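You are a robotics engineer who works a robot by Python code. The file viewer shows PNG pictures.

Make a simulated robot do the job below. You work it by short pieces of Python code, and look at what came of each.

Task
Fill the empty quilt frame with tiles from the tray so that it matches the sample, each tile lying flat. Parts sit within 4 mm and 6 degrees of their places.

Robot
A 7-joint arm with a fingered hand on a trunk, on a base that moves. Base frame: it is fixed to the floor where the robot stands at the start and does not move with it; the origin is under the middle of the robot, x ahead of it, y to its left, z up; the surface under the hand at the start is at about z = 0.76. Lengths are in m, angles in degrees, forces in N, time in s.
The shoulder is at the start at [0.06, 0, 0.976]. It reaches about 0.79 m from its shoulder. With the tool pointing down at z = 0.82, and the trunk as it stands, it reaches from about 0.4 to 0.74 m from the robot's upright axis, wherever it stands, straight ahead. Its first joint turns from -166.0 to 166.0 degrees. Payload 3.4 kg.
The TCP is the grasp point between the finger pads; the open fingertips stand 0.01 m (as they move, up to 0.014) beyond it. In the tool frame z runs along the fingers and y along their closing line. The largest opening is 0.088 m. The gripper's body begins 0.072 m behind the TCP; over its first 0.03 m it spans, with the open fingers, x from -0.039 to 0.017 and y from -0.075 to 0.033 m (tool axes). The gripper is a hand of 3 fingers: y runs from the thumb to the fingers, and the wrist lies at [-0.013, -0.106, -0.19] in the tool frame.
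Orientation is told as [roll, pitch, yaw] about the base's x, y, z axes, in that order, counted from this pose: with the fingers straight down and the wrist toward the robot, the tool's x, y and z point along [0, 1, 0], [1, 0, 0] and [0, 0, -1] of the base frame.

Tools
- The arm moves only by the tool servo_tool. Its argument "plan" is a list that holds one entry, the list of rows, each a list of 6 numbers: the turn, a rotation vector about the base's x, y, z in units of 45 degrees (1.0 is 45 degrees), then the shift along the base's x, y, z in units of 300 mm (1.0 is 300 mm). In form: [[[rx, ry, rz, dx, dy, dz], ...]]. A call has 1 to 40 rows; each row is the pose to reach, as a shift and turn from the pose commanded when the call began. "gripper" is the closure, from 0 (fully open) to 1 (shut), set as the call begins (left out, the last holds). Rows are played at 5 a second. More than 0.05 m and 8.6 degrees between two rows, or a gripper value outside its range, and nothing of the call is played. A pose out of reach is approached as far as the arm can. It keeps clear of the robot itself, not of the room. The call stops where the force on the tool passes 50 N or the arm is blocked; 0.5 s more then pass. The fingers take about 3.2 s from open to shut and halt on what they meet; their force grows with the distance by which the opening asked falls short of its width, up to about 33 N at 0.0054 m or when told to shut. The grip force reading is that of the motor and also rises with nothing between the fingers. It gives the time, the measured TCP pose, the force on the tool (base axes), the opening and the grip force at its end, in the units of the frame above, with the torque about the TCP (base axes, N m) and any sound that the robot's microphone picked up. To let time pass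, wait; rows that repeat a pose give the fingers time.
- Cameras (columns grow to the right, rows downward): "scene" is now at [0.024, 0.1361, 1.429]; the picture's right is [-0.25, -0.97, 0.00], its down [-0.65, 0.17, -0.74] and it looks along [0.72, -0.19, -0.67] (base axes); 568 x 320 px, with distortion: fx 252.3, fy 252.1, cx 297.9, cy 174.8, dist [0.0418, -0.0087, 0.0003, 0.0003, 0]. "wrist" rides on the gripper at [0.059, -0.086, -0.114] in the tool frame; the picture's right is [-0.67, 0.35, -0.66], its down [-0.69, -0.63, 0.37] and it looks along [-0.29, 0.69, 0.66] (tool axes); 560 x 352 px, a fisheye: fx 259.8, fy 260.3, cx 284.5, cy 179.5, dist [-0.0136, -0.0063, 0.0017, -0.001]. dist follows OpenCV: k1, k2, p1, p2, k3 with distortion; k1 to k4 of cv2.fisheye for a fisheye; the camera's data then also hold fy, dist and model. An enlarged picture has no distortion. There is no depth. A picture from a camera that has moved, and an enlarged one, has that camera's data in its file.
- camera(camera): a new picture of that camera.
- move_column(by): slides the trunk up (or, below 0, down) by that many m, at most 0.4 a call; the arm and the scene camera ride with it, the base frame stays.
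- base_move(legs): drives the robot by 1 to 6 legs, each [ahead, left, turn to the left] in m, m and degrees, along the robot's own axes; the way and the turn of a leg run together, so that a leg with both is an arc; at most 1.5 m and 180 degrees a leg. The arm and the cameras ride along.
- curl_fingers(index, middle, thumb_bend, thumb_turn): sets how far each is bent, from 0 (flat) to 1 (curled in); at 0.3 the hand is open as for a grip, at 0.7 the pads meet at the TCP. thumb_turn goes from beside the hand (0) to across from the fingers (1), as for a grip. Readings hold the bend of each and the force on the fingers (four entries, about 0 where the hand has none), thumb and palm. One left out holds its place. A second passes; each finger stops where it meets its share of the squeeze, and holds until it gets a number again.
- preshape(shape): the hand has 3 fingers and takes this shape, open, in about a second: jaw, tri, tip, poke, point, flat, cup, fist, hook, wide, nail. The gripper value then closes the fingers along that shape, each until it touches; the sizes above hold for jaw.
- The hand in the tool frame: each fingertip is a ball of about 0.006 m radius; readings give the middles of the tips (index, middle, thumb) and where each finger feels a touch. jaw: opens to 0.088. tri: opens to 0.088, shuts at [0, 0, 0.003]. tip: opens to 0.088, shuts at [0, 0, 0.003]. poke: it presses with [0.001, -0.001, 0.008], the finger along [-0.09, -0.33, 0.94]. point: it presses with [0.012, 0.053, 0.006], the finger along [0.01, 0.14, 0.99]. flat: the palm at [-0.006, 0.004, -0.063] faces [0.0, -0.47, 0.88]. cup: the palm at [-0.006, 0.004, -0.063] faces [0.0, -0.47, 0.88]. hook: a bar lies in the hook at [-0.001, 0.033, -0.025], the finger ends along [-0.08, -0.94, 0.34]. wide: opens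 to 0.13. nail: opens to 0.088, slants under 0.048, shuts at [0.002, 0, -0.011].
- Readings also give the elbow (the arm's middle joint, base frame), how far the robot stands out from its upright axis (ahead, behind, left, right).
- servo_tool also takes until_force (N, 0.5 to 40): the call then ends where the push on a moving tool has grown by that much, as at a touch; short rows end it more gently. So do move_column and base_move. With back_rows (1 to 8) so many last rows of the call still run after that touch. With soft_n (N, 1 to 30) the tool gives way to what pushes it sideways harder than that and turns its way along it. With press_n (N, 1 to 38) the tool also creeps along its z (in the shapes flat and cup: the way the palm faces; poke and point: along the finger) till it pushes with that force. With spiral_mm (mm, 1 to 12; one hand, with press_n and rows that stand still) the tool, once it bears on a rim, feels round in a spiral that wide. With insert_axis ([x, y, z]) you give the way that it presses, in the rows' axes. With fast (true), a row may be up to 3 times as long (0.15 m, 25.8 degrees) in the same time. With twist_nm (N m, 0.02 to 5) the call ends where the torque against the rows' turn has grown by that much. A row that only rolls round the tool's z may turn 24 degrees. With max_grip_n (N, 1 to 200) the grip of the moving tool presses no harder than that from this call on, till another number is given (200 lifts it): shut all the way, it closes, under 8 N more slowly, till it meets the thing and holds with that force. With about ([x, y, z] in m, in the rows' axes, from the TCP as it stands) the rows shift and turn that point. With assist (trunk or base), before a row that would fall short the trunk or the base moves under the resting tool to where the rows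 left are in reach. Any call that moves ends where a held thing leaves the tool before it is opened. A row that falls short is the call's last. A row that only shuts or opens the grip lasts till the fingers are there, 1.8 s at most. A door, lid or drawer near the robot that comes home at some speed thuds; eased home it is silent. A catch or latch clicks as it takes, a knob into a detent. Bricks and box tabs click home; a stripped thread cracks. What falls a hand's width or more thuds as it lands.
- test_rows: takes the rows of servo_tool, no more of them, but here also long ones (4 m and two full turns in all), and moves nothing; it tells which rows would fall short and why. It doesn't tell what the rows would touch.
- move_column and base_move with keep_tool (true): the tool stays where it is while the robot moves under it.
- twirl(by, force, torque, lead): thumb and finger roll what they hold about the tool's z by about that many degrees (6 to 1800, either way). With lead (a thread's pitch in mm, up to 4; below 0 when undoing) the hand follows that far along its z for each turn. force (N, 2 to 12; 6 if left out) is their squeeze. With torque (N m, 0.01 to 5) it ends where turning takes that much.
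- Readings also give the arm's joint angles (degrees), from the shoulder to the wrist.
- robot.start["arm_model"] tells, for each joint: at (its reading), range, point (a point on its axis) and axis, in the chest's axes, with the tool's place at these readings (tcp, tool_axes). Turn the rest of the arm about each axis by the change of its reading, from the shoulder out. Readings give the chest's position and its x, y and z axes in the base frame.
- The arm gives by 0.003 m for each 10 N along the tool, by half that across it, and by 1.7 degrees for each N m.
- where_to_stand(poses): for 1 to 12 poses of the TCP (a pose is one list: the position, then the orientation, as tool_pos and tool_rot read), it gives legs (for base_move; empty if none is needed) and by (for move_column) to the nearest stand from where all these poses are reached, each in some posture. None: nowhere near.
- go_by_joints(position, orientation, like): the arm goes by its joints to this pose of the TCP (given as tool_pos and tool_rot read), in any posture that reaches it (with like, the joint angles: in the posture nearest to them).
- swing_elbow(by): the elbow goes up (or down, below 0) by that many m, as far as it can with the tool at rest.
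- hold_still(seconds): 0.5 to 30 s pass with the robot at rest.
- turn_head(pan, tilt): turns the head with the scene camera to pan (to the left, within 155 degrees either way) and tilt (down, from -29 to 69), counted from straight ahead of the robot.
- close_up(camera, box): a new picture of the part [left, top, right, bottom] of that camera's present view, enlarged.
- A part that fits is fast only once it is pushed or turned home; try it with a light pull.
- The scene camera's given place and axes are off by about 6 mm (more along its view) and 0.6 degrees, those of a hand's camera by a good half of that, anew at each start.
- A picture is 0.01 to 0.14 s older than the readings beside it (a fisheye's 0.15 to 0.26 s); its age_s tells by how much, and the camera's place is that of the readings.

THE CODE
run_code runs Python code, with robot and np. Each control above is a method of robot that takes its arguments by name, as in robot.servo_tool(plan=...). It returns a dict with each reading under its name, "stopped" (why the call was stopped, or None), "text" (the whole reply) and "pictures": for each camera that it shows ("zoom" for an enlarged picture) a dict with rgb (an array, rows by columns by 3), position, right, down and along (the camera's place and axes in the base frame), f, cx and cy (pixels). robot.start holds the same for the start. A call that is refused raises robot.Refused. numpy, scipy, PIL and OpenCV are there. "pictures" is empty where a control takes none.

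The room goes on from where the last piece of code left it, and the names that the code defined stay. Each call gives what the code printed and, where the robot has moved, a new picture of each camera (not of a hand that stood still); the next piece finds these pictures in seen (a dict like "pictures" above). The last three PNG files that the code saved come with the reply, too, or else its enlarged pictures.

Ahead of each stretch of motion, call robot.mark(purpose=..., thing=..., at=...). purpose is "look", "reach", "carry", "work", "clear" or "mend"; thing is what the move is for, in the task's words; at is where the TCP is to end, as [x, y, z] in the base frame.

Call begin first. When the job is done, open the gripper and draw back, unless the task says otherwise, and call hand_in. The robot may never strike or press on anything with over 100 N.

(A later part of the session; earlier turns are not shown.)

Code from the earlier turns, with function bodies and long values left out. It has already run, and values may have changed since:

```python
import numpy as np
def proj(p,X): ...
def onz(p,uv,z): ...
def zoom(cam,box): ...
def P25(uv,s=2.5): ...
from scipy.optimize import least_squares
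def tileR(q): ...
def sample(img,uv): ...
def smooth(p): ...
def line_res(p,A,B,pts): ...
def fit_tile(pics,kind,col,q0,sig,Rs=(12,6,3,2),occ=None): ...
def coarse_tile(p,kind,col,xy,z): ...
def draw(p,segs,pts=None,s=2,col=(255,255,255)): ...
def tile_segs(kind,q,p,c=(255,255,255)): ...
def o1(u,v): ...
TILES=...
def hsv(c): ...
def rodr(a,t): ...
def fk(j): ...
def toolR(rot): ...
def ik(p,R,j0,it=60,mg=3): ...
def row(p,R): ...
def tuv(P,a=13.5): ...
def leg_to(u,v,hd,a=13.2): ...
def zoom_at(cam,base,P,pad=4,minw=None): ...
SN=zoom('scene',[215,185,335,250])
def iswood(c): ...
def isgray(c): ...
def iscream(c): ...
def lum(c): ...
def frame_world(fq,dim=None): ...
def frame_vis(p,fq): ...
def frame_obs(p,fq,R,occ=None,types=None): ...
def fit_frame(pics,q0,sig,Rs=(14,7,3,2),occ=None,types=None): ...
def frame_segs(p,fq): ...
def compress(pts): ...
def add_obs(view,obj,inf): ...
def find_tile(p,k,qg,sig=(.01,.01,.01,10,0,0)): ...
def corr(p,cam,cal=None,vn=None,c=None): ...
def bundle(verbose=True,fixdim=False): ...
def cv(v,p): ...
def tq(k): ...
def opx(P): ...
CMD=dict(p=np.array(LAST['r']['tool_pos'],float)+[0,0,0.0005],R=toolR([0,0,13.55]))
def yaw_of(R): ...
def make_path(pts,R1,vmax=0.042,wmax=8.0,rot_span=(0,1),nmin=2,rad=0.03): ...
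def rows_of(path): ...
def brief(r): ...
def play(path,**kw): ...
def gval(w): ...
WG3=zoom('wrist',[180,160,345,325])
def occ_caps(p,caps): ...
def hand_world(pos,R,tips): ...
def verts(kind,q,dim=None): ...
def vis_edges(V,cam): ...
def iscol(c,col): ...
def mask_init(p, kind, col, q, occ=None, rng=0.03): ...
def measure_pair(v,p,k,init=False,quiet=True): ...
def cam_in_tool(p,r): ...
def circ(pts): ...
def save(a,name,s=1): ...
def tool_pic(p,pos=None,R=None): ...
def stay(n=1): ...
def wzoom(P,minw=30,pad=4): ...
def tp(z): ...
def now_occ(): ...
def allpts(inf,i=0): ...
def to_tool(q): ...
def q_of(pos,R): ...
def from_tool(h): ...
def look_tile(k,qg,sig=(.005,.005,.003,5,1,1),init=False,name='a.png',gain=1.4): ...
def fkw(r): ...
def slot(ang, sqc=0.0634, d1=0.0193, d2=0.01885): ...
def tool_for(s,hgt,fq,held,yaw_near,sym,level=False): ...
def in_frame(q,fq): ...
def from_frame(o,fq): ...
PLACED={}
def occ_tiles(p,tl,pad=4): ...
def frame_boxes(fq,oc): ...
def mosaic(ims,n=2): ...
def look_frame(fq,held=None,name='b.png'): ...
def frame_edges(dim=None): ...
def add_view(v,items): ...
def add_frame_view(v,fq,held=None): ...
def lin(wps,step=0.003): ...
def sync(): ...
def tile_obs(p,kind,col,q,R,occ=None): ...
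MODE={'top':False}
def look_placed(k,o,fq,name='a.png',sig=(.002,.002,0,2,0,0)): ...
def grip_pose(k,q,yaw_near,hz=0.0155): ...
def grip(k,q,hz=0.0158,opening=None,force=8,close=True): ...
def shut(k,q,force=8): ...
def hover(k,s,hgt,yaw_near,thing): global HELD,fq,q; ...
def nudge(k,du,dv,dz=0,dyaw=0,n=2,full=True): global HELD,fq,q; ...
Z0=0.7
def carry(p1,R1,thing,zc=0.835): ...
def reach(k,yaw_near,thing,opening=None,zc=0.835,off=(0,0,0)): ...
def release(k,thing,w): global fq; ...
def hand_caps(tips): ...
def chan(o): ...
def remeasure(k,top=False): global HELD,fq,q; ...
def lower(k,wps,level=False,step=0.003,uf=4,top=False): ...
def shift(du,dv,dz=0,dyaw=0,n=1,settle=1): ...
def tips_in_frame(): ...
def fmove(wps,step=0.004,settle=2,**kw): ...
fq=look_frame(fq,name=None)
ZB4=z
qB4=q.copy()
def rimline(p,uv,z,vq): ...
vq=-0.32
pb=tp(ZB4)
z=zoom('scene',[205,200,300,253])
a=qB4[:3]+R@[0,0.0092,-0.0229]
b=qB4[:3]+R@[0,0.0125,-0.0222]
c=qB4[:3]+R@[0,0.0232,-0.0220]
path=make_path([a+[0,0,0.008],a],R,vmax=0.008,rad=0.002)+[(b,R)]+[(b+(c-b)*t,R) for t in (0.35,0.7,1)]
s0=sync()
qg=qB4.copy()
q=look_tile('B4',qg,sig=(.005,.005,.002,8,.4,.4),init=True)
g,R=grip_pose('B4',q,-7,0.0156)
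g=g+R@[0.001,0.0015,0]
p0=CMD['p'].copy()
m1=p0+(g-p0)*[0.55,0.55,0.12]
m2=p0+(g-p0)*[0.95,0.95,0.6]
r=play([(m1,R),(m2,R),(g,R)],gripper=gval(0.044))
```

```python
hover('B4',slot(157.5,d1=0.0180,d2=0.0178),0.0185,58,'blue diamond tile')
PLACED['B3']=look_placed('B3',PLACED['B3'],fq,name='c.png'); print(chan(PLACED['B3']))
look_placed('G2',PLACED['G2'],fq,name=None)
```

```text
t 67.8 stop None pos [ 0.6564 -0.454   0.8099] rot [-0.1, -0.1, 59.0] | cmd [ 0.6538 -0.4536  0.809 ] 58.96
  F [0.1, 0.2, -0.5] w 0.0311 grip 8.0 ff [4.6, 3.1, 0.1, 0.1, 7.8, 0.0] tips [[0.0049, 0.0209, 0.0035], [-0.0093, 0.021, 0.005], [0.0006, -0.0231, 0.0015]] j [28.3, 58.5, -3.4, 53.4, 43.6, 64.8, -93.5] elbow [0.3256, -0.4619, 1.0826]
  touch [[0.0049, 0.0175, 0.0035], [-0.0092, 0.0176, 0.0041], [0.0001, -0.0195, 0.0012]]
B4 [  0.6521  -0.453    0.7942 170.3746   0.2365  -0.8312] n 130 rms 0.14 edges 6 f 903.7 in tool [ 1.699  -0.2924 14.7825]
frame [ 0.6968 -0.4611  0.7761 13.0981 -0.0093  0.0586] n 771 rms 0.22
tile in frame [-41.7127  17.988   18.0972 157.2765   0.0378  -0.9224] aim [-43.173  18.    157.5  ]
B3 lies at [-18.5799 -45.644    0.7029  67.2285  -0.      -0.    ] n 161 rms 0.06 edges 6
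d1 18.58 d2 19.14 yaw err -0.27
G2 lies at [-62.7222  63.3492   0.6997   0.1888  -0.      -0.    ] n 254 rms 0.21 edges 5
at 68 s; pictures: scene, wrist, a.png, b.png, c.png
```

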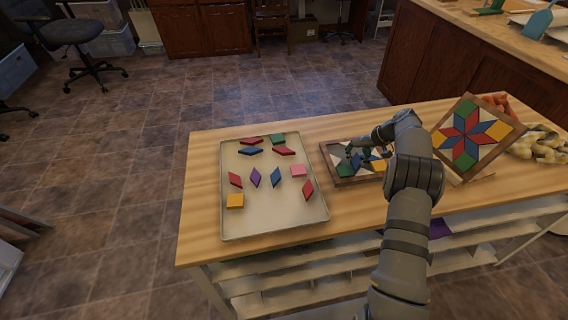

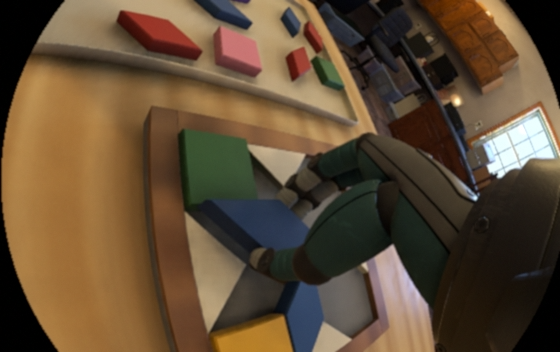

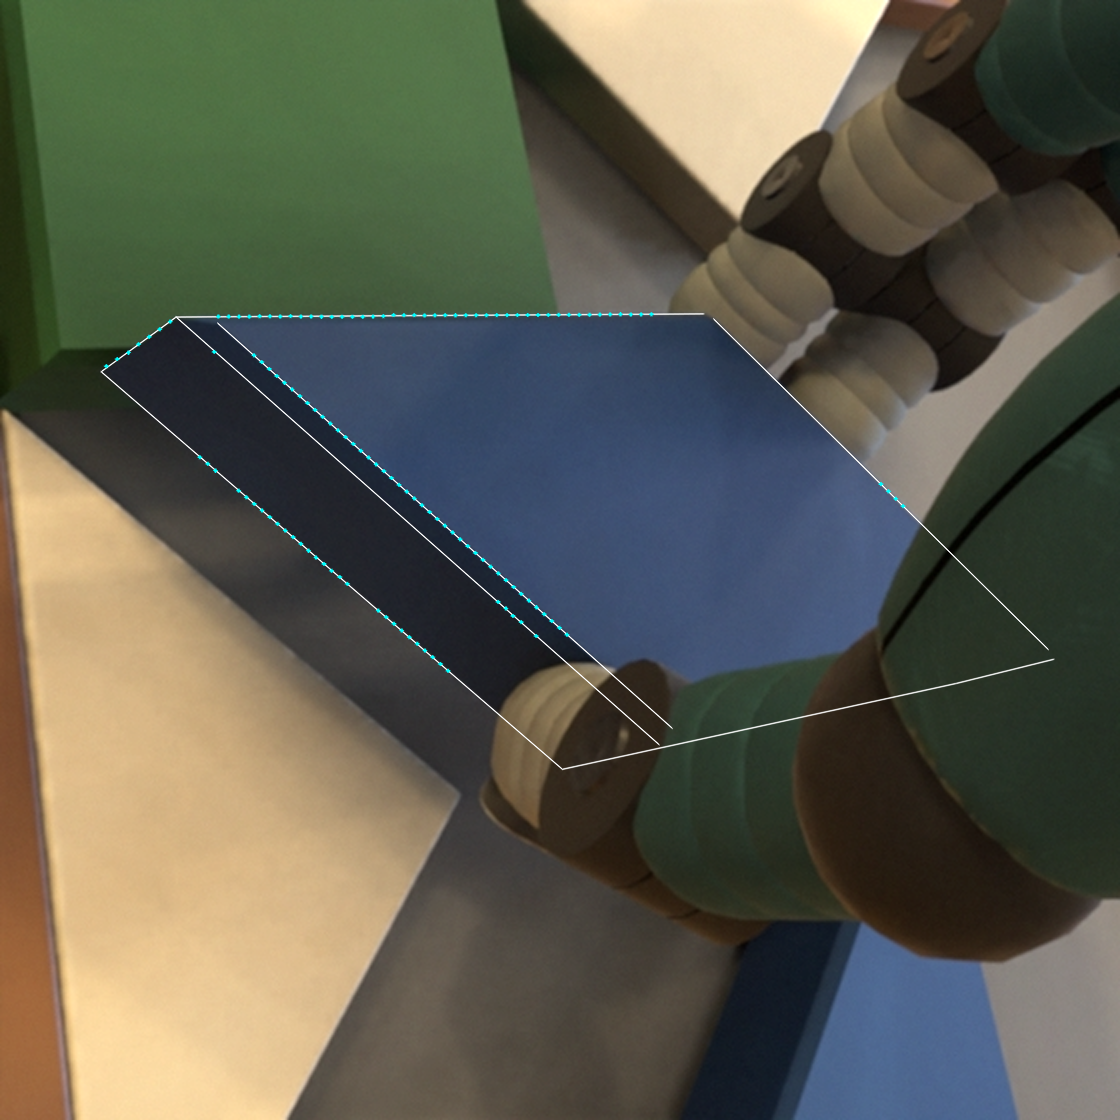

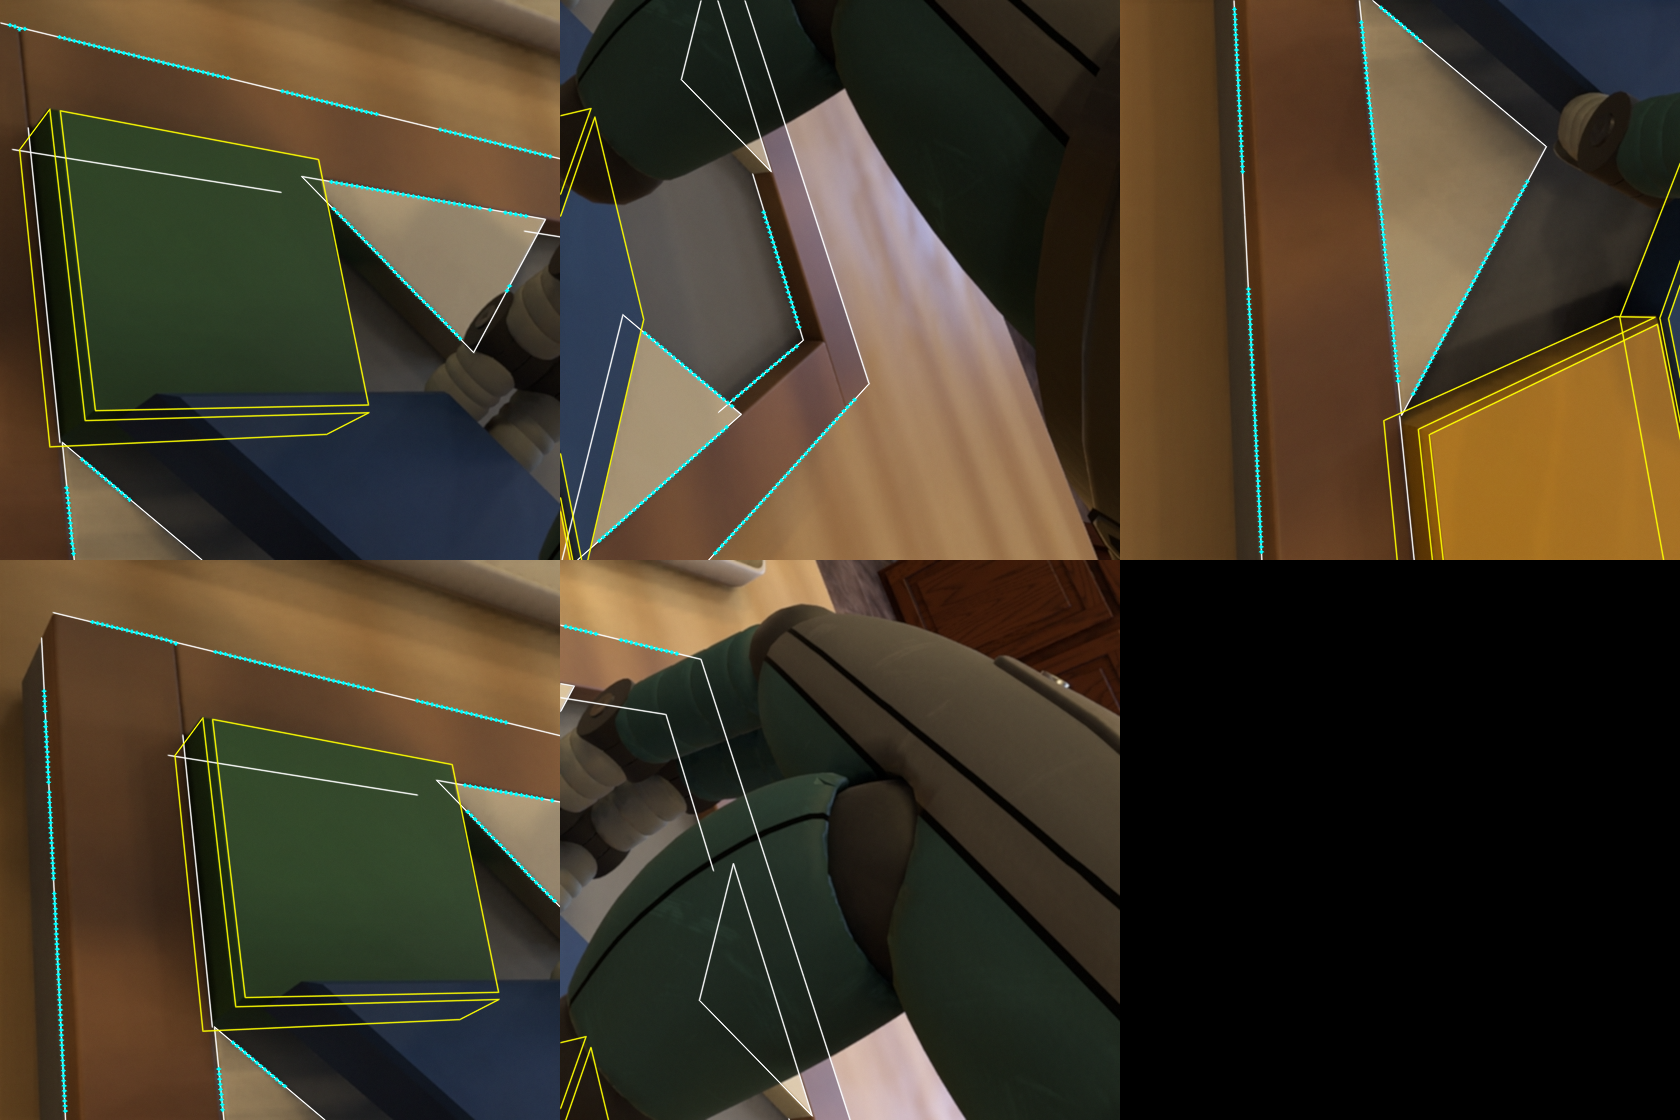

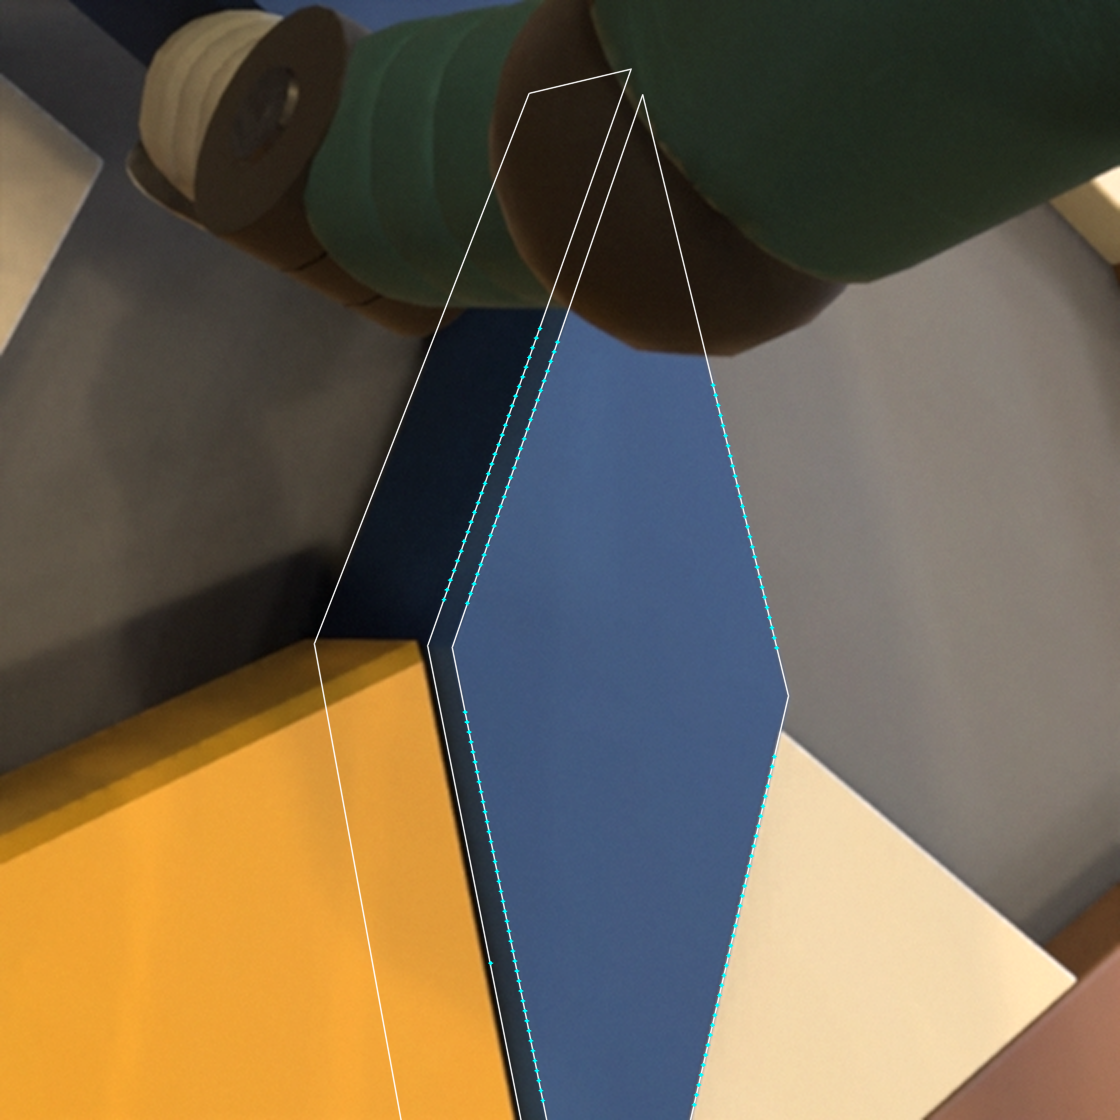

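```python
PLACED['G2']=np.array([-62.7,63.33,Z0,0.2,0,0])
o=lower('B4',[(slot(157.5,d1=0.0181,d2=0.0178),0.0062),(slot(157.5,d1=0.0193,d2=0.0190),0.0058)])
```

```text
t 69.5 stop None pos [ 0.6513 -0.4533  0.7989] rot [-0.2, -0.2, 58.9] | cmd [ 0.6491 -0.4533  0.7967] 59.18
  F [3.1, 1.0, 1.2] w 0.031 grip 8.1 ff [5.7, 3.8, 0.0, 0.1, 7.2, 0.0] tips [[0.0049, 0.0209, 0.0035], [-0.0088, 0.0211, 0.0039], [-0.0005, -0.0232, 0.0022]] j [28.7, 57.8, -2.8, 56.8, 44.1, 62.5, -95.6] elbow [0.3235, -0.4621, 1.0844]
  touch [[0.0043, 0.0175, 0.0033], [-0.0093, 0.0177, 0.004], [-0.001, -0.0174, 0.0024]] mean F [2.74, 0.65, 1.18]
frame [ 0.6975 -0.4616  0.7754 13.3713 -0.0319  0.1493] n 697 rms 0.27
tile in frame [-46.0704  19.9652   6.5029 157.7147   0.3805   0.0554] d1 19.97 d2 18.46 yaw err 0.21 n 102 rms 0.48 in tool [ 1.1329 -0.0575 14.7151]
at 70 s; pictures: scene, wrist, a.png
```

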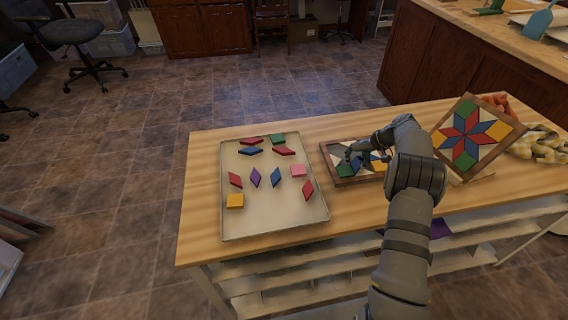

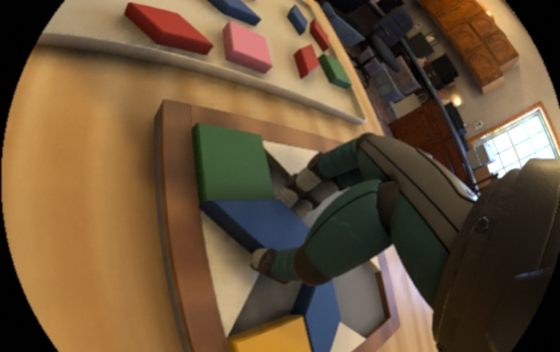

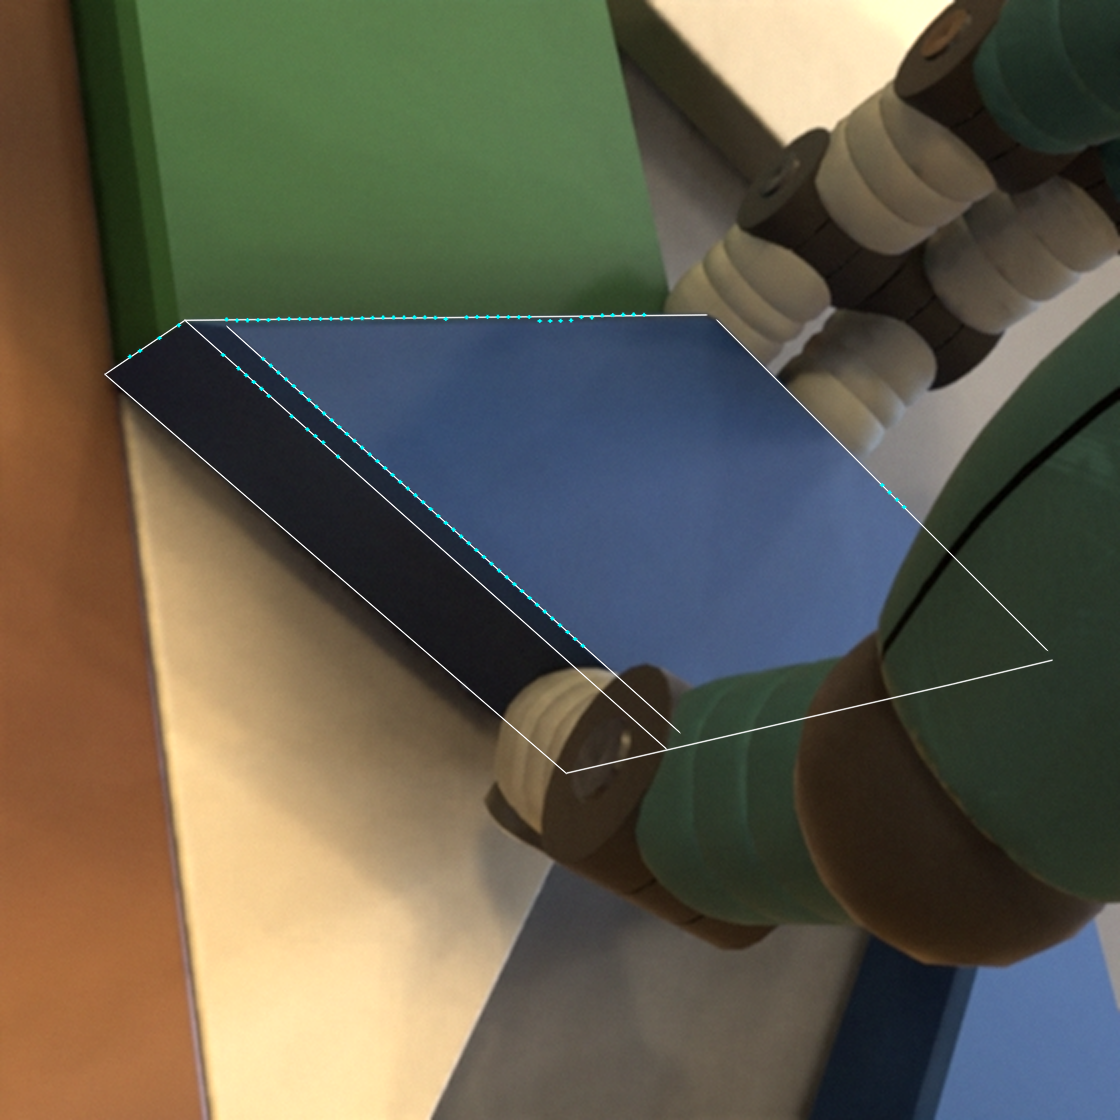

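```python
r=shift(0.6,-1.3,0,-0.2,settle=2); print(r.get('mean force')); o=remeasure('B4')
if o[2]<7 and np.linalg.norm(r['mean force'])<3.2:
    release('B4','blue diamond tile',0.042); print(chan(PLACED['B4']))
```

```text
t 70.2 stop None pos [ 0.6518 -0.4537  0.799 ] rot [-0.1, -0.1, 59.1] | cmd [ 0.65   -0.4545  0.7967] 58.98
  F [0.9, 2.3, 1.7] w 0.031 grip 8.1 ff [5.4, 3.7, 0.0, 0.0, 6.8, 0.0] tips [[0.0049, 0.0209, 0.0035], [-0.0088, 0.0211, 0.0039], [-0.0005, -0.023, 0.002]] j [28.7, 58.2, -2.8, 56.2, 44.0, 62.9, -95.4] elbow [0.3235, -0.4626, 1.0857]
[1.58, 1.61, 1.56]
frame [ 0.6981 -0.4626  0.7753 13.1473 -0.0522  0.0905] n 702 rms 0.28
tile in frame [-46.1574  20.3613   6.501  158.3144   3.0298  -1.0604] d1 20.36 d2 18.24 yaw err 0.81 n 48 rms 0.95 in tool [ 1.8954  0.2391 14.7936]
t 71.4 stop None pos [ 0.6516 -0.4545  0.7968] rot [-0.1, 0.0, 59.1] | cmd [ 0.65   -0.4545  0.7967] 58.98
  F [-0.7, 0.5, 0.4] w 0.0402 grip 0.0 ff [0.0, 0.0, 0.0, 0.1, 0.0, 0.0] tips [[0.0058, 0.0263, 0.0028], [-0.0088, 0.0263, 0.0038], [-0.0007, -0.0265, 0.0019]] j [28.8, 58.2, -2.9, 56.2, 44.0, 62.9, -95.4] elbow [0.3235, -0.4626, 1.0857]
frame [ 0.6982 -0.4613  0.776  13.1401 -0.0094  0.0402] n 685 rms 0.26
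B4 lies at [-44.4352  20.593    0.7012 156.3236   0.      -0.    ] n 100 rms 1.06 edges 3
B4 lies at [-43.9913  21.0361   1.0991 156.6501   3.1965  -0.56  ] n 105 rms 0.44 edges 3
d1 20.59 d2 16.86 yaw err -1.18
at 71 s; pictures: scene, wrist, a.png
```

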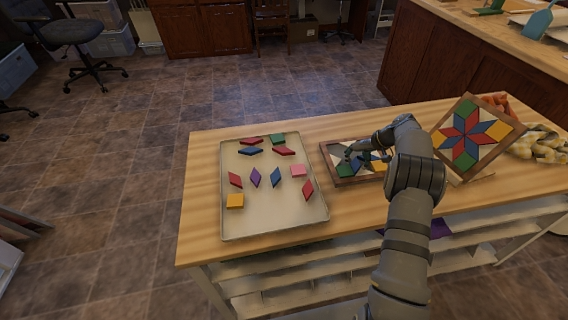

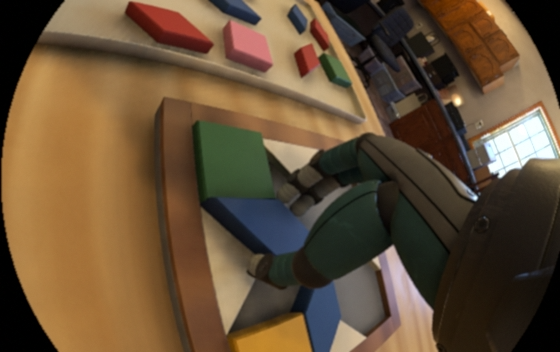

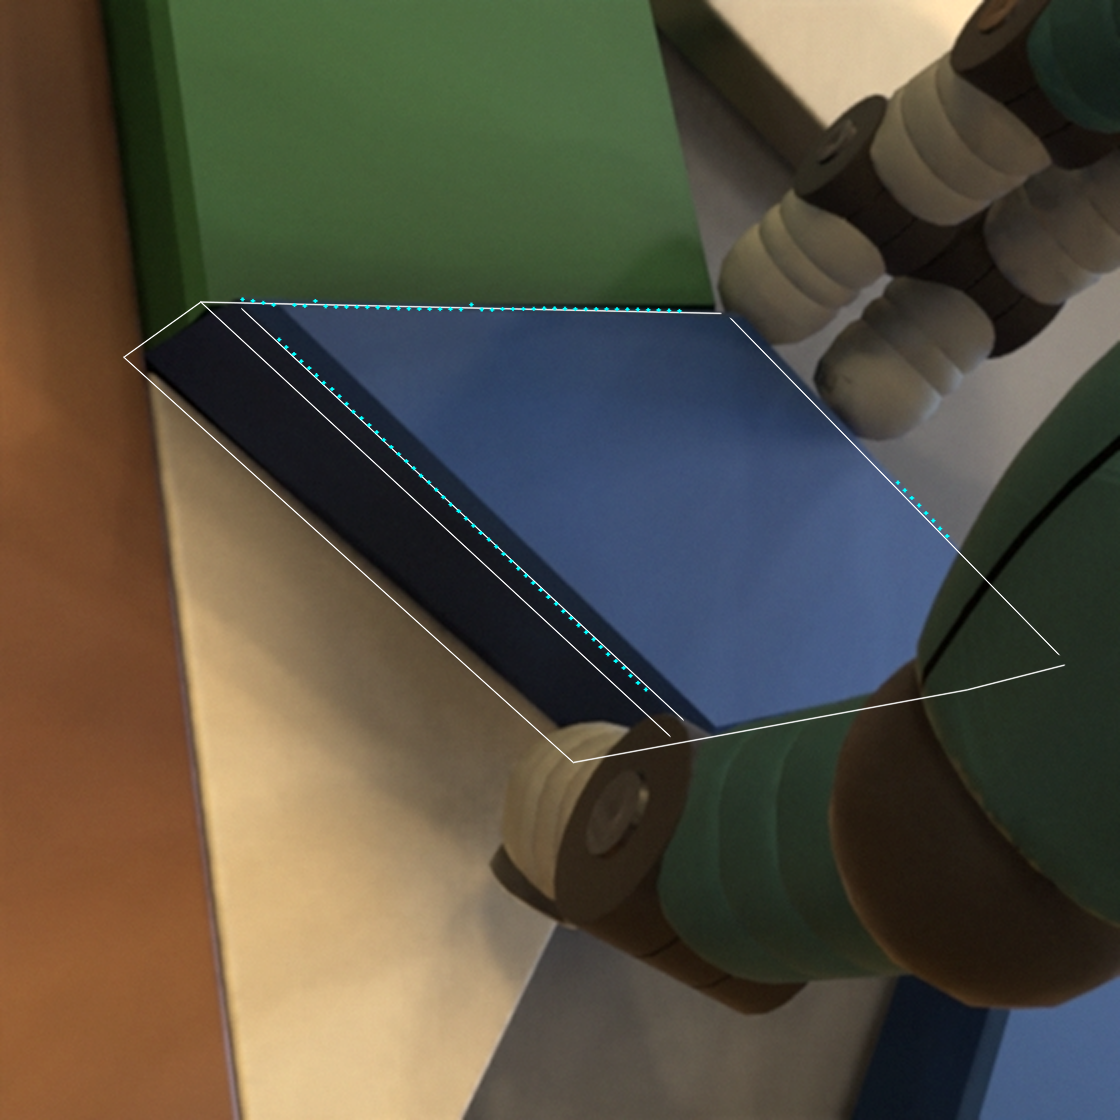

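```python
z=wzoom(verts('di',from_frame(PLACED['B4'],fq)),pad=8); p=tp(z); res=[]
for t in (4,7,10):
    for off in (-0.8,0,0.8):
        o0=np.array([-45.5+off*.7,19.2+off*.7,Z0+18*np.sin(np.radians(t)),157.5,-t*.707,t*.707])
        qq,inf=fit_tile([p],'di','blue',from_frame(o0,fq),(.002,.002,.001,2,3,3),Rs=(8,6,4,3,2),occ=now_occ()); res.append((inf['n']/(0.3+inf['rms']),qq,inf))
        print(t,off,in_frame(qq,fq),inf['n'],round(inf['rms'],2))
_,qq,inf=max(res,key=lambda x:x[0]); print((verts('di',qq)[4:8]-fq[:3])@tileR(fq)*1000)
save(draw(dict(p,rgb=(255*(p['rgb']/255.)**0.6).astype(np.uint8)),tile_segs('di',qq,p),allpts(inf)),'a.png')
z2=zoom('scene',[312,135,407,188]); save(255*(z2['rgb'][60:310,120:460]/255.)**0.65,'b.png',4)
print(tips_in_frame())
```

```text
4 -0.8 [-41.4725  21.7776  -1.7653 156.5917   1.5955  -0.8205] 74 0.66
4 0 [-42.4293  21.1432  -0.4406 157.0197   0.4071   1.333 ] 80 1.07
4 0.8 [-41.2492  21.8646  -2.0641 156.5538   1.4298  -0.9851] 74 0.72
7 -0.8 [-44.2416  20.2168   1.9776 157.1401   0.0385   3.2134] 135 0.94
7 0 [-41.76    21.624   -1.3604 156.5853   1.5613  -0.5796] 74 0.86
7 0.8 [-42.3849  21.4795  -0.6014 156.8281   2.3088  -0.0705] 72 0.71
10 -0.8 [-41.8762  21.642   -1.2466 156.6993   1.8969  -0.4718] 73 0.68
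10 0 [-44.2006  20.2475   1.9212 157.2024   0.1038   3.2316] 132 0.98
10 0.8 [-43.0271  20.8339   0.3631 157.3882   0.1642   2.5393] 114 0.97
[[-87.5623  38.5085   4.422 ]
 [-51.807    2.2442   2.3903]
 [ -0.9208   1.925   -0.4668]
 [-36.6761  38.1893   1.5649]]
[[-31.2231  40.5504  17.9169]
 [-20.7477  30.3798  16.9245]
 [-63.3416  -1.8587  18.7938]]
at 71 s; pictures: a.png, b.png
```

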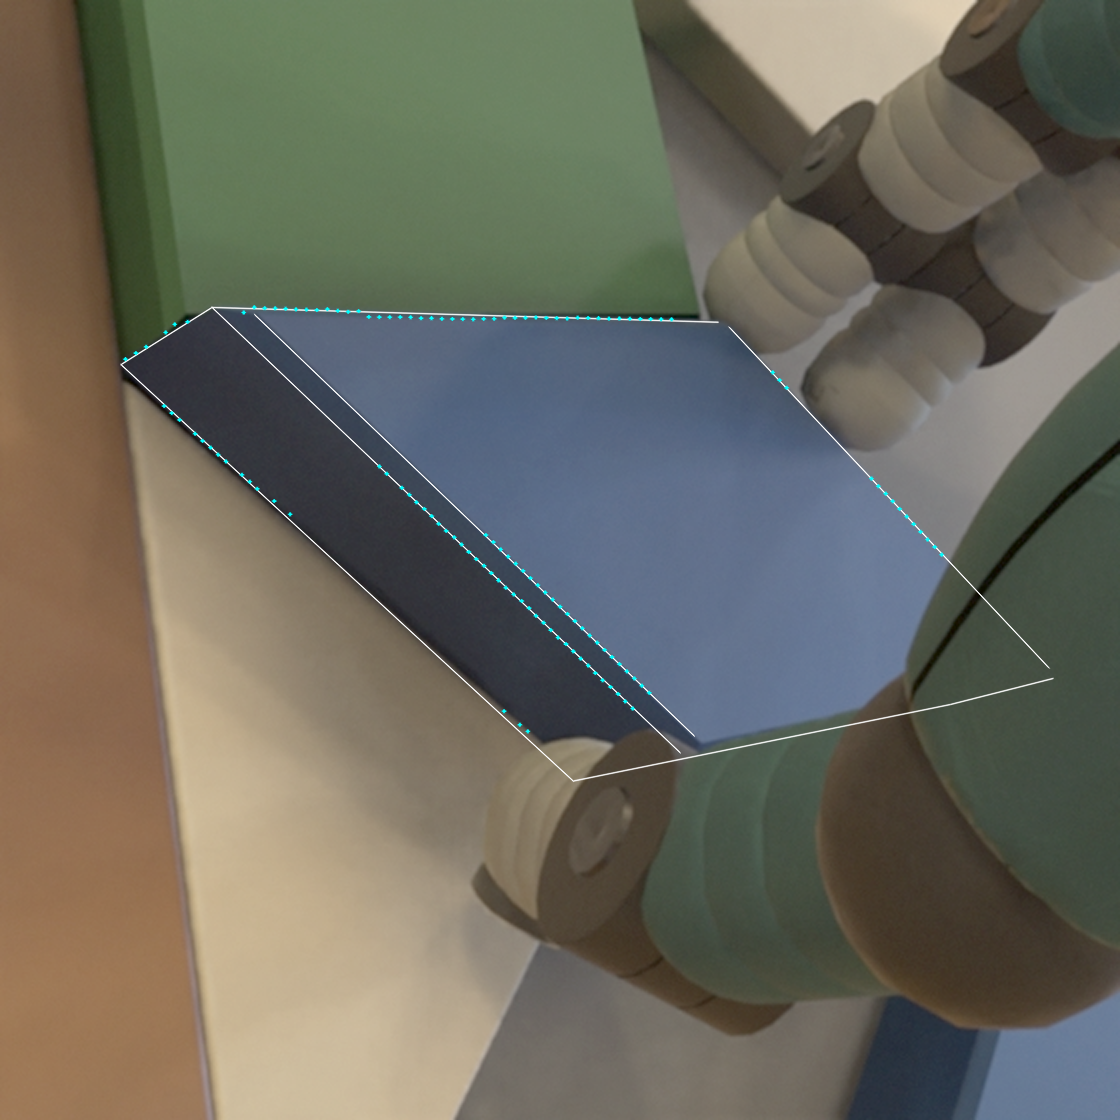

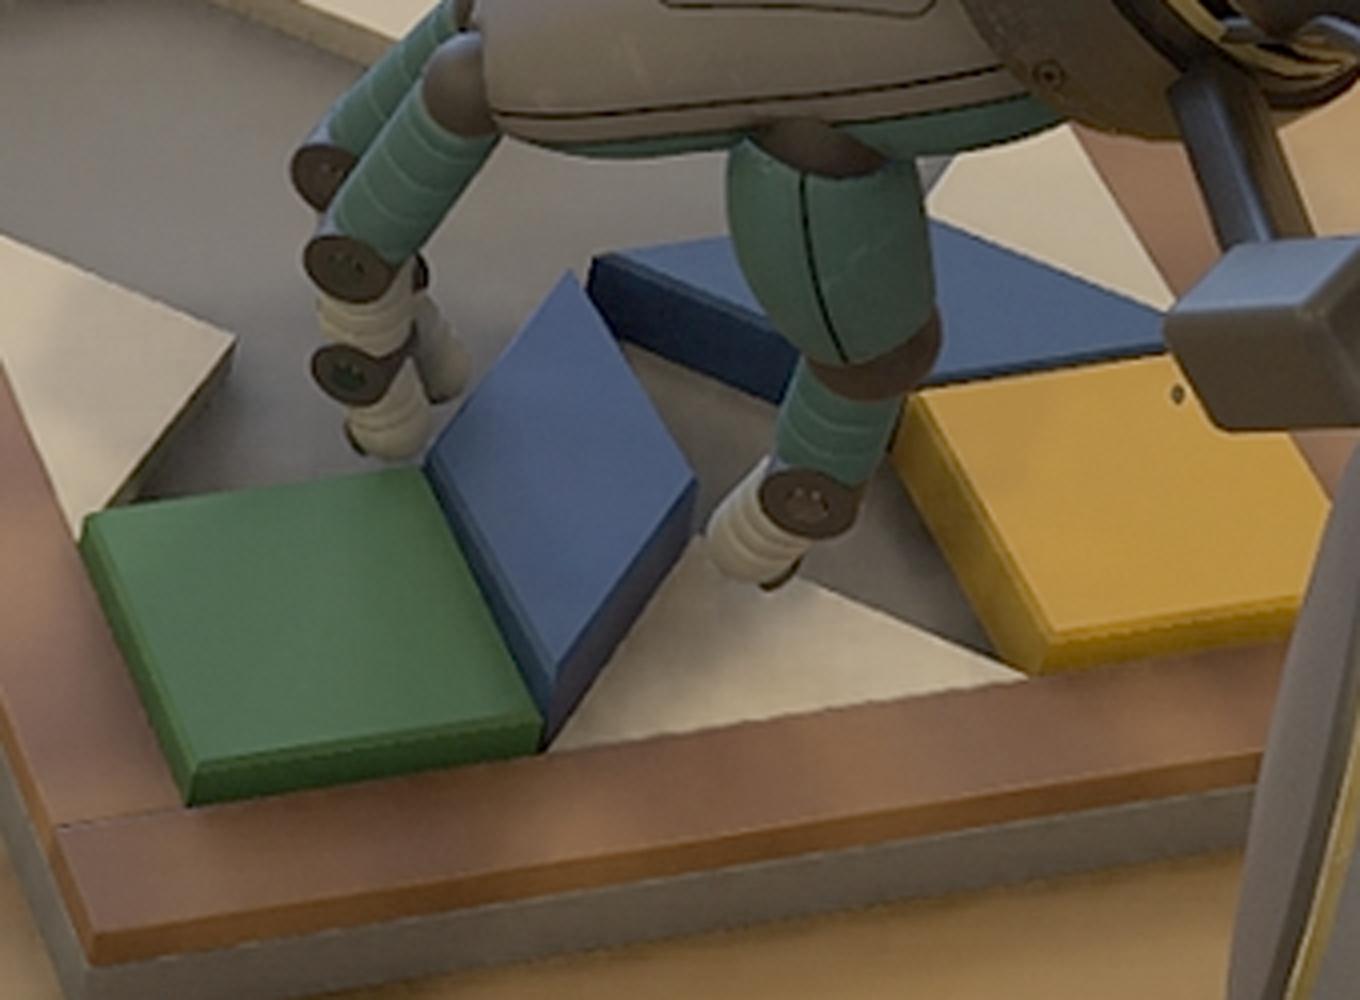

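```python
robot.mark(purpose='mend',thing='blue diamond tile',at=(CMD['p']+tileR(fq)@[0.0035,0.0039,-0.0012]).tolist())
r=fmove([(3.5,3.9,-1.2)],step=0.002,until_force=4)
fq=look_frame(fq,name=None); print(tips_in_frame())
def search_placed(k,o,fq,span=1.5,name='a.png'):
    kind,col,_=TILES[k]; z=wzoom(verts(kind,from_frame(o,fq)),pad=8); p=tp(z); res=[]; MODE['top']=True
    try:
        for du,dv in ((0,0),(span,0),(-span,0),(0,span),(0,-span)):
            qq,inf=fit_tile([p],kind,col,from_frame(o+[du,dv,0,0,0,0],fq),(.002,.002,0,2,0,0),Rs=(12,6,4,3,2),occ=now_occ()); res.append((inf['n']/(0.3+inf['rms']),qq,inf))
    finally: MODE['top']=False
    _,qq,inf=max(res,key=lambda x:x[0]); o=in_frame(qq,fq); print(k,'lies at',o,chan(o) if kind=='di' else '','n',inf['n'],'rms %.2f'%inf['rms'],'edges',len(inf['obs'][0][1]))
    if name: save(draw(dict(p,rgb=(255*(p['rgb']/255.)**0.65).astype(np.uint8)),tile_segs(kind,qq,p),allpts(inf)),name)
    return o
PLACED['B4']=search_placed('B4',np.array([-43.8,19.8,Z0,157.5,0,0]),fq)
z2=zoom('scene',[312,135,407,188]); save(255*(z2['rgb'][60:310,120:460]/255.)**0.65,'b.png',3)
```

```text
t 72.6 stop None pos [ 0.6533 -0.4515  0.7956] rot [-0.1, 0.0, 59.1] | cmd [ 0.6525 -0.4499  0.7955] 58.98
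  F [-0.6, 0.2, 0.7] w 0.0417 grip 0.1 ff [0.1, 0.1, 0.0, 0.0, 0.0, 0.0] tips [[0.0058, 0.0263, 0.0028], [-0.0095, 0.0272, 0.0027], [-0.0001, -0.0276, 0.0027]] j [28.4, 59.0, -2.8, 55.1, 43.9, 62.8, -94.9] elbow [0.3269, -0.4588, 1.0815]
  mean F [0.38, 0.15, -0.04] None
frame [ 0.6977 -0.4606  0.7767 13.1133 -0.0129  0.0202] n 701 rms 0.3
[[-27.4683  43.664   16.0074]
 [-15.8598  33.6569  16.1106]
 [-60.763    0.8681  16.0883]]
B4 lies at [-41.7329  20.5928   0.7011 155.8784   0.       0.    ] d1 20.59 d2 14.95 yaw err -1.62 n 131 rms 0.68 edges 3
at 73 s; pictures: scene, wrist, a.png, b.png
```

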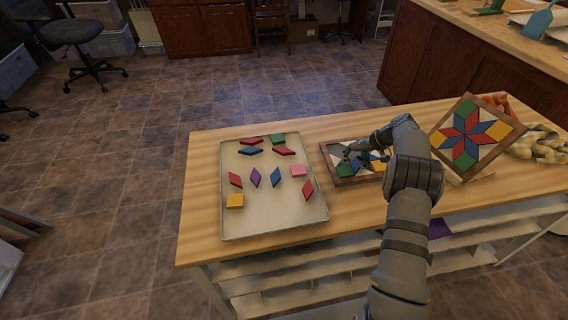

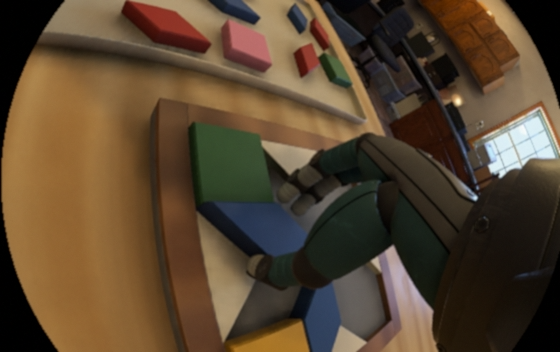

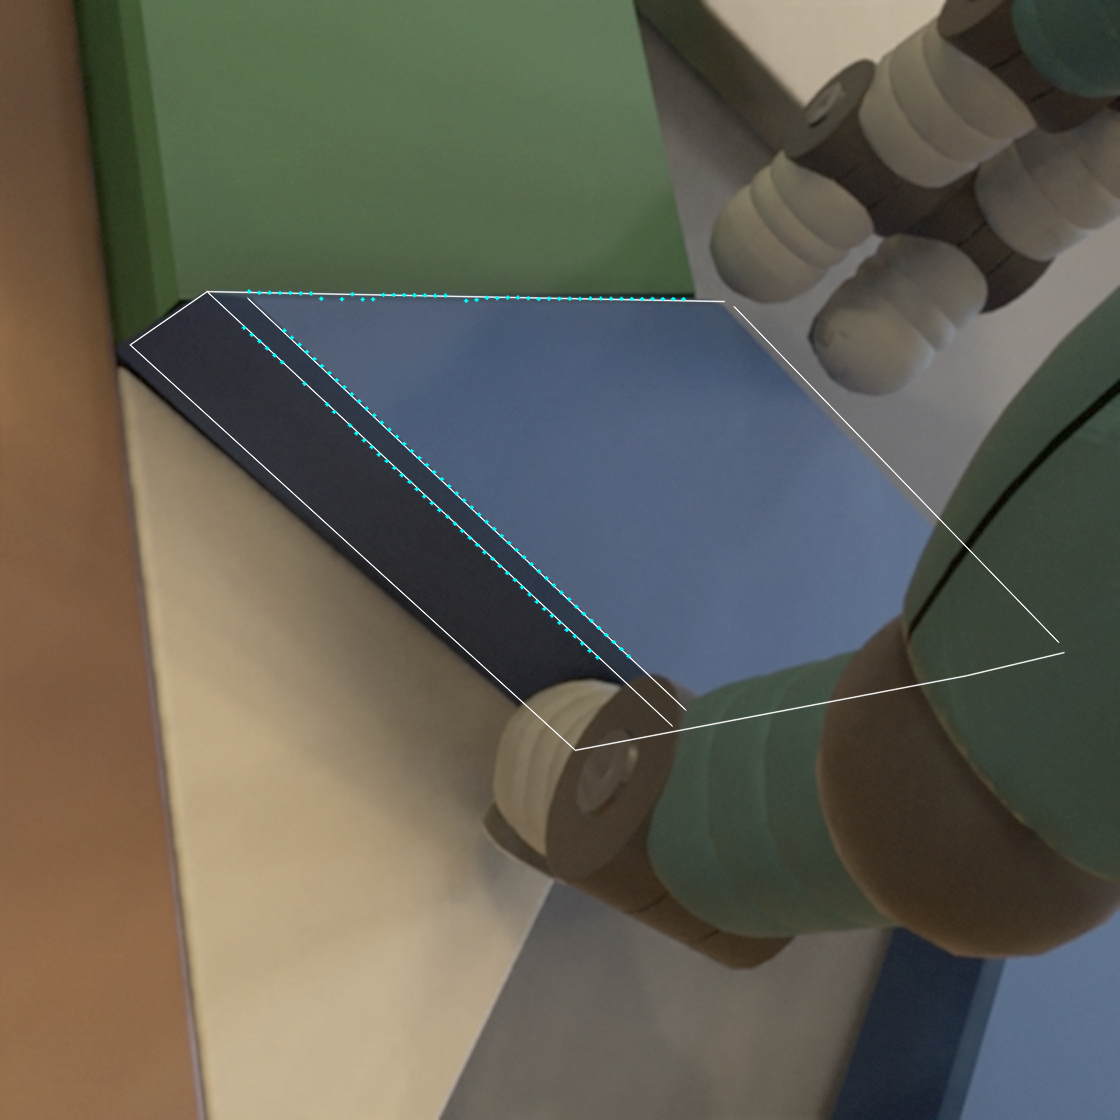

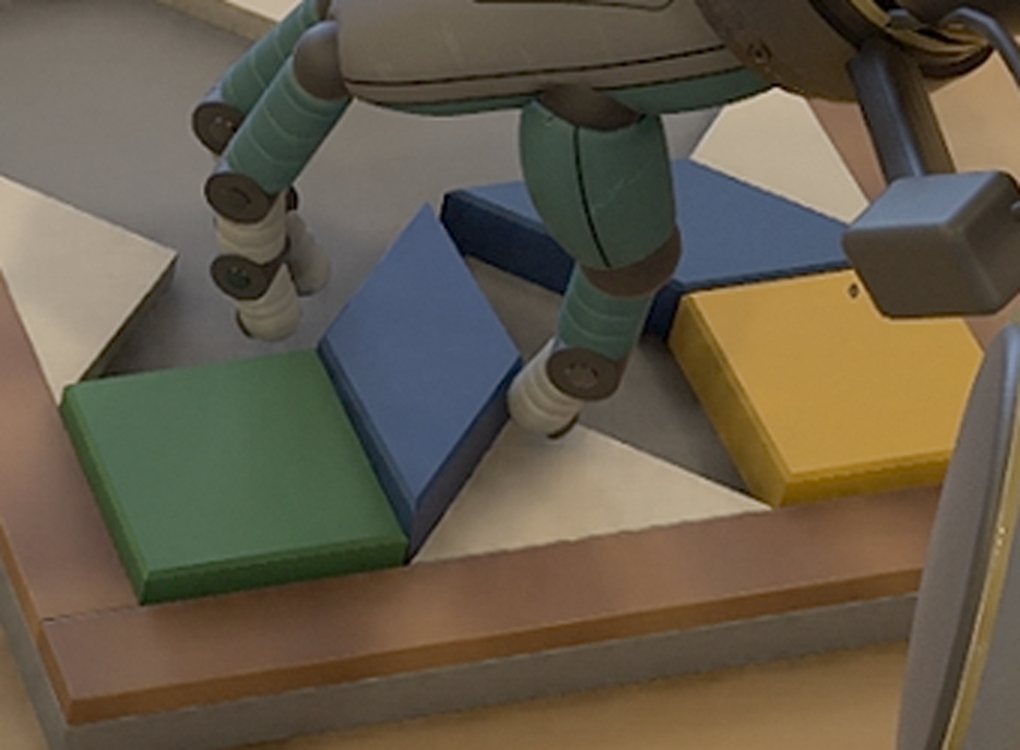

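```python
def scene_pic(z,fq,occ=None):
    # scene zoom, with the camera moved so that the frame lands on fq
    p=corr(z,'scene'); f2,inf=fit_frame([p],np.r_[fq[:4],0,0],[.004,.004,.001,.3,0,0],Rs=(14,7,3,2),occ=occ)
    D=tileR(fq)@tileR(f2).T; p=dict(p,position=fq[:3]+D@(p['position']-f2[:3]),right=D@p['right'],down=D@p['down'],along=D@p['along']); print('scene fit',f2[:4],inf['n'],round(inf['rms'],2)); return p
ps=scene_pic(z2,fq)
z=wzoom(verts('di',from_frame(np.array([-43.8,19.8,Z0,157.5,0,0]),fq)),pad=8); p=tp(z)
us=P25([(417,503),(523,358),(428,204),(324,336)],3)+[120,60]
def res(o):
    V=verts('di',from_frame(o,fq))
    return np.r_[(proj(ps,V[8:12])-us).ravel()*0.5,line_res(p,V[8],V[9],P25([(300,346),(620,650)],2)),line_res(p,V[0],V[1],P25([(244,327),(590,652)],2)),
        line_res(p,V[10],V[11],P25([(760,348),(925,520)],2)),line_res(p,V[4],V[0],P25([(140,336),(195,300)],2)),0.5*line_res(p,V[3],V[0],P25([(300,293),(680,299)],2))]
s=least_squares(res,[-45,19,3,157.5,-3,5]); print(s.x,np.round(s.fun,1)); V=verts('di',from_frame(s.x,fq)); print((V[:8]-fq[:3])@tileR(fq)*1000)
save(draw(dict(p,rgb=(255*(p['rgb']/255.)**0.6).astype(np.uint8)),tile_segs('di',from_frame(s.x,fq),p)),'a.png')
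```

```text
scene fit [ 0.6998 -0.4602  0.7754 13.1634] 266 0.36
[-45.9311  19.4045   3.8408 157.6103  -0.8808   4.9688] [-0.4 -0.7 -0.7 -0.5 -0.1 -0.3  0.1 -0.1 -0.2  0.4 -0.3  0.  -0.5  0.5  0.6 -0.2  0.4  0.7]
[[-88.1568  37.573   20.6843]
 [-52.1599   1.5833  18.1091]
 [ -1.3842   1.6474  13.6934]
 [-37.3812  37.6371  16.2685]
 [-89.3174  37.3673   7.3362]
 [-53.3204   1.3775   4.7611]
 [ -2.5448   1.4417   0.3453]
 [-38.5417  37.4314   2.9205]]
at 73 s; pictures: a.png
```

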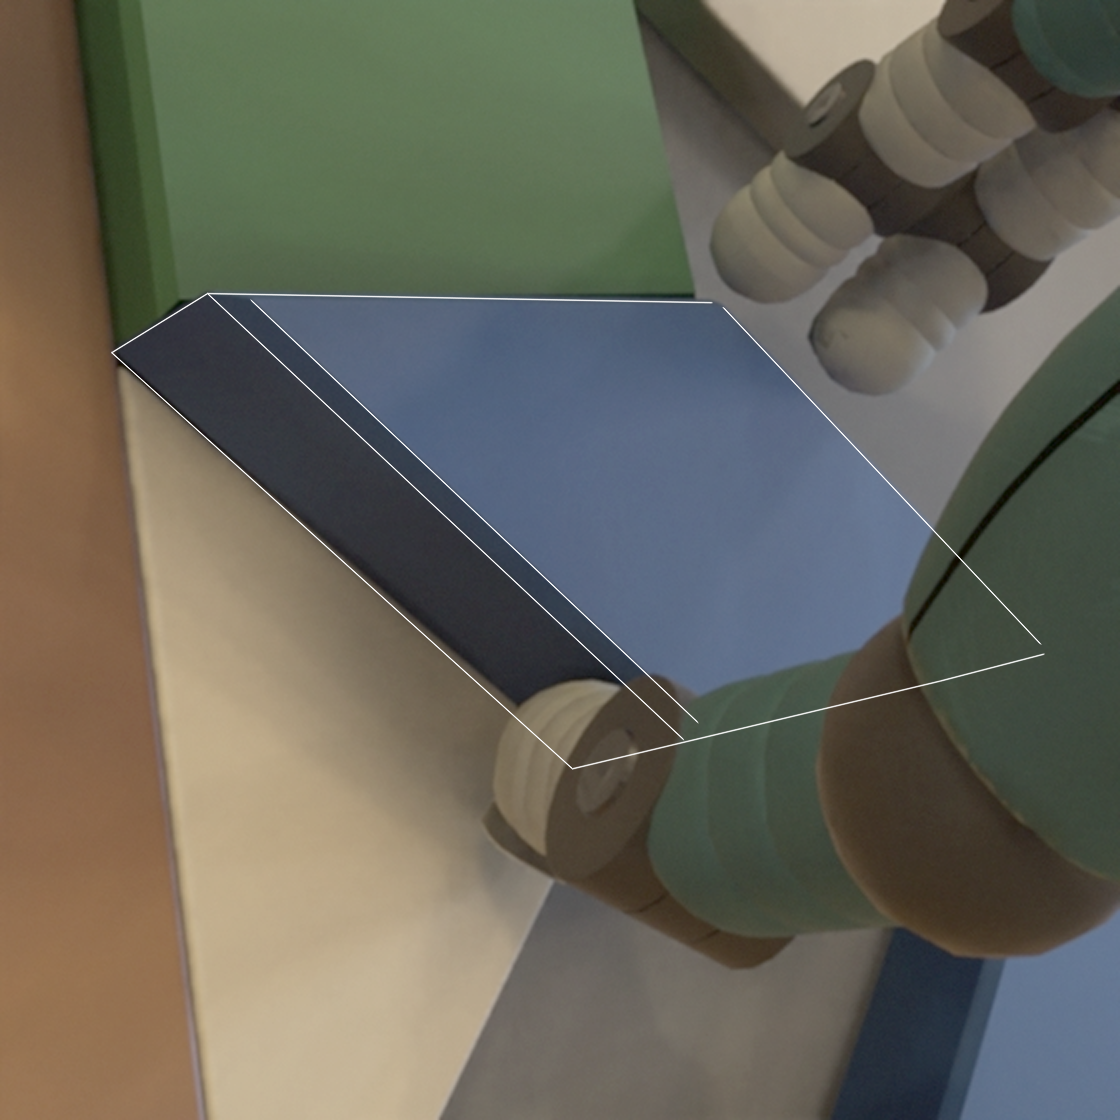

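```python
r=fmove([(1.3,0.8,0)],step=0.002,until_force=4)
fq=look_frame(fq,name=None); print(tips_in_frame())
PLACED['B4']=search_placed('B4',np.array([-44.3,19.5,Z0,157.5,0,0]),fq)
z2=zoom('scene',[312,135,407,188]); save(255*(z2['rgb'][60:310,120:460]/255.)**0.65,'b.png',3)
```

```text
t 73.4 stop None pos [ 0.6553 -0.4498  0.7959] rot [-0.1, 0.0, 59.1] | cmd [ 0.6536 -0.4488  0.7955] 58.98
  F [0.3, -0.4, 0.3] w 0.0423 grip 0.1 ff [0.1, 0.0, 0.1, 0.0, 0.0, 0.0] tips [[0.0058, 0.0263, 0.0028], [-0.0095, 0.0272, 0.0027], [-0.0001, -0.0276, 0.0027]] j [28.2, 59.2, -2.8, 54.8, 43.8, 62.8, -94.7] elbow [0.3271, -0.4601, 1.0766]
  mean F [-0.05, -0.24, 0.31] None
frame [ 0.6978 -0.4607  0.7765 13.1081 -0.0069  0.0504] n 691 rms 0.25
[[-26.2537  44.5692  16.2125]
 [-14.6443  34.5632  16.3236]
 [-59.5445   1.7703  16.2866]]
B4 lies at [-43.4256  19.0774   0.7021 158.2088   0.       0.    ] d1 19.08 d2 17.22 yaw err 0.71 n 142 rms 0.16 edges 4
at 73 s; pictures: scene, wrist, a.png, b.png
```

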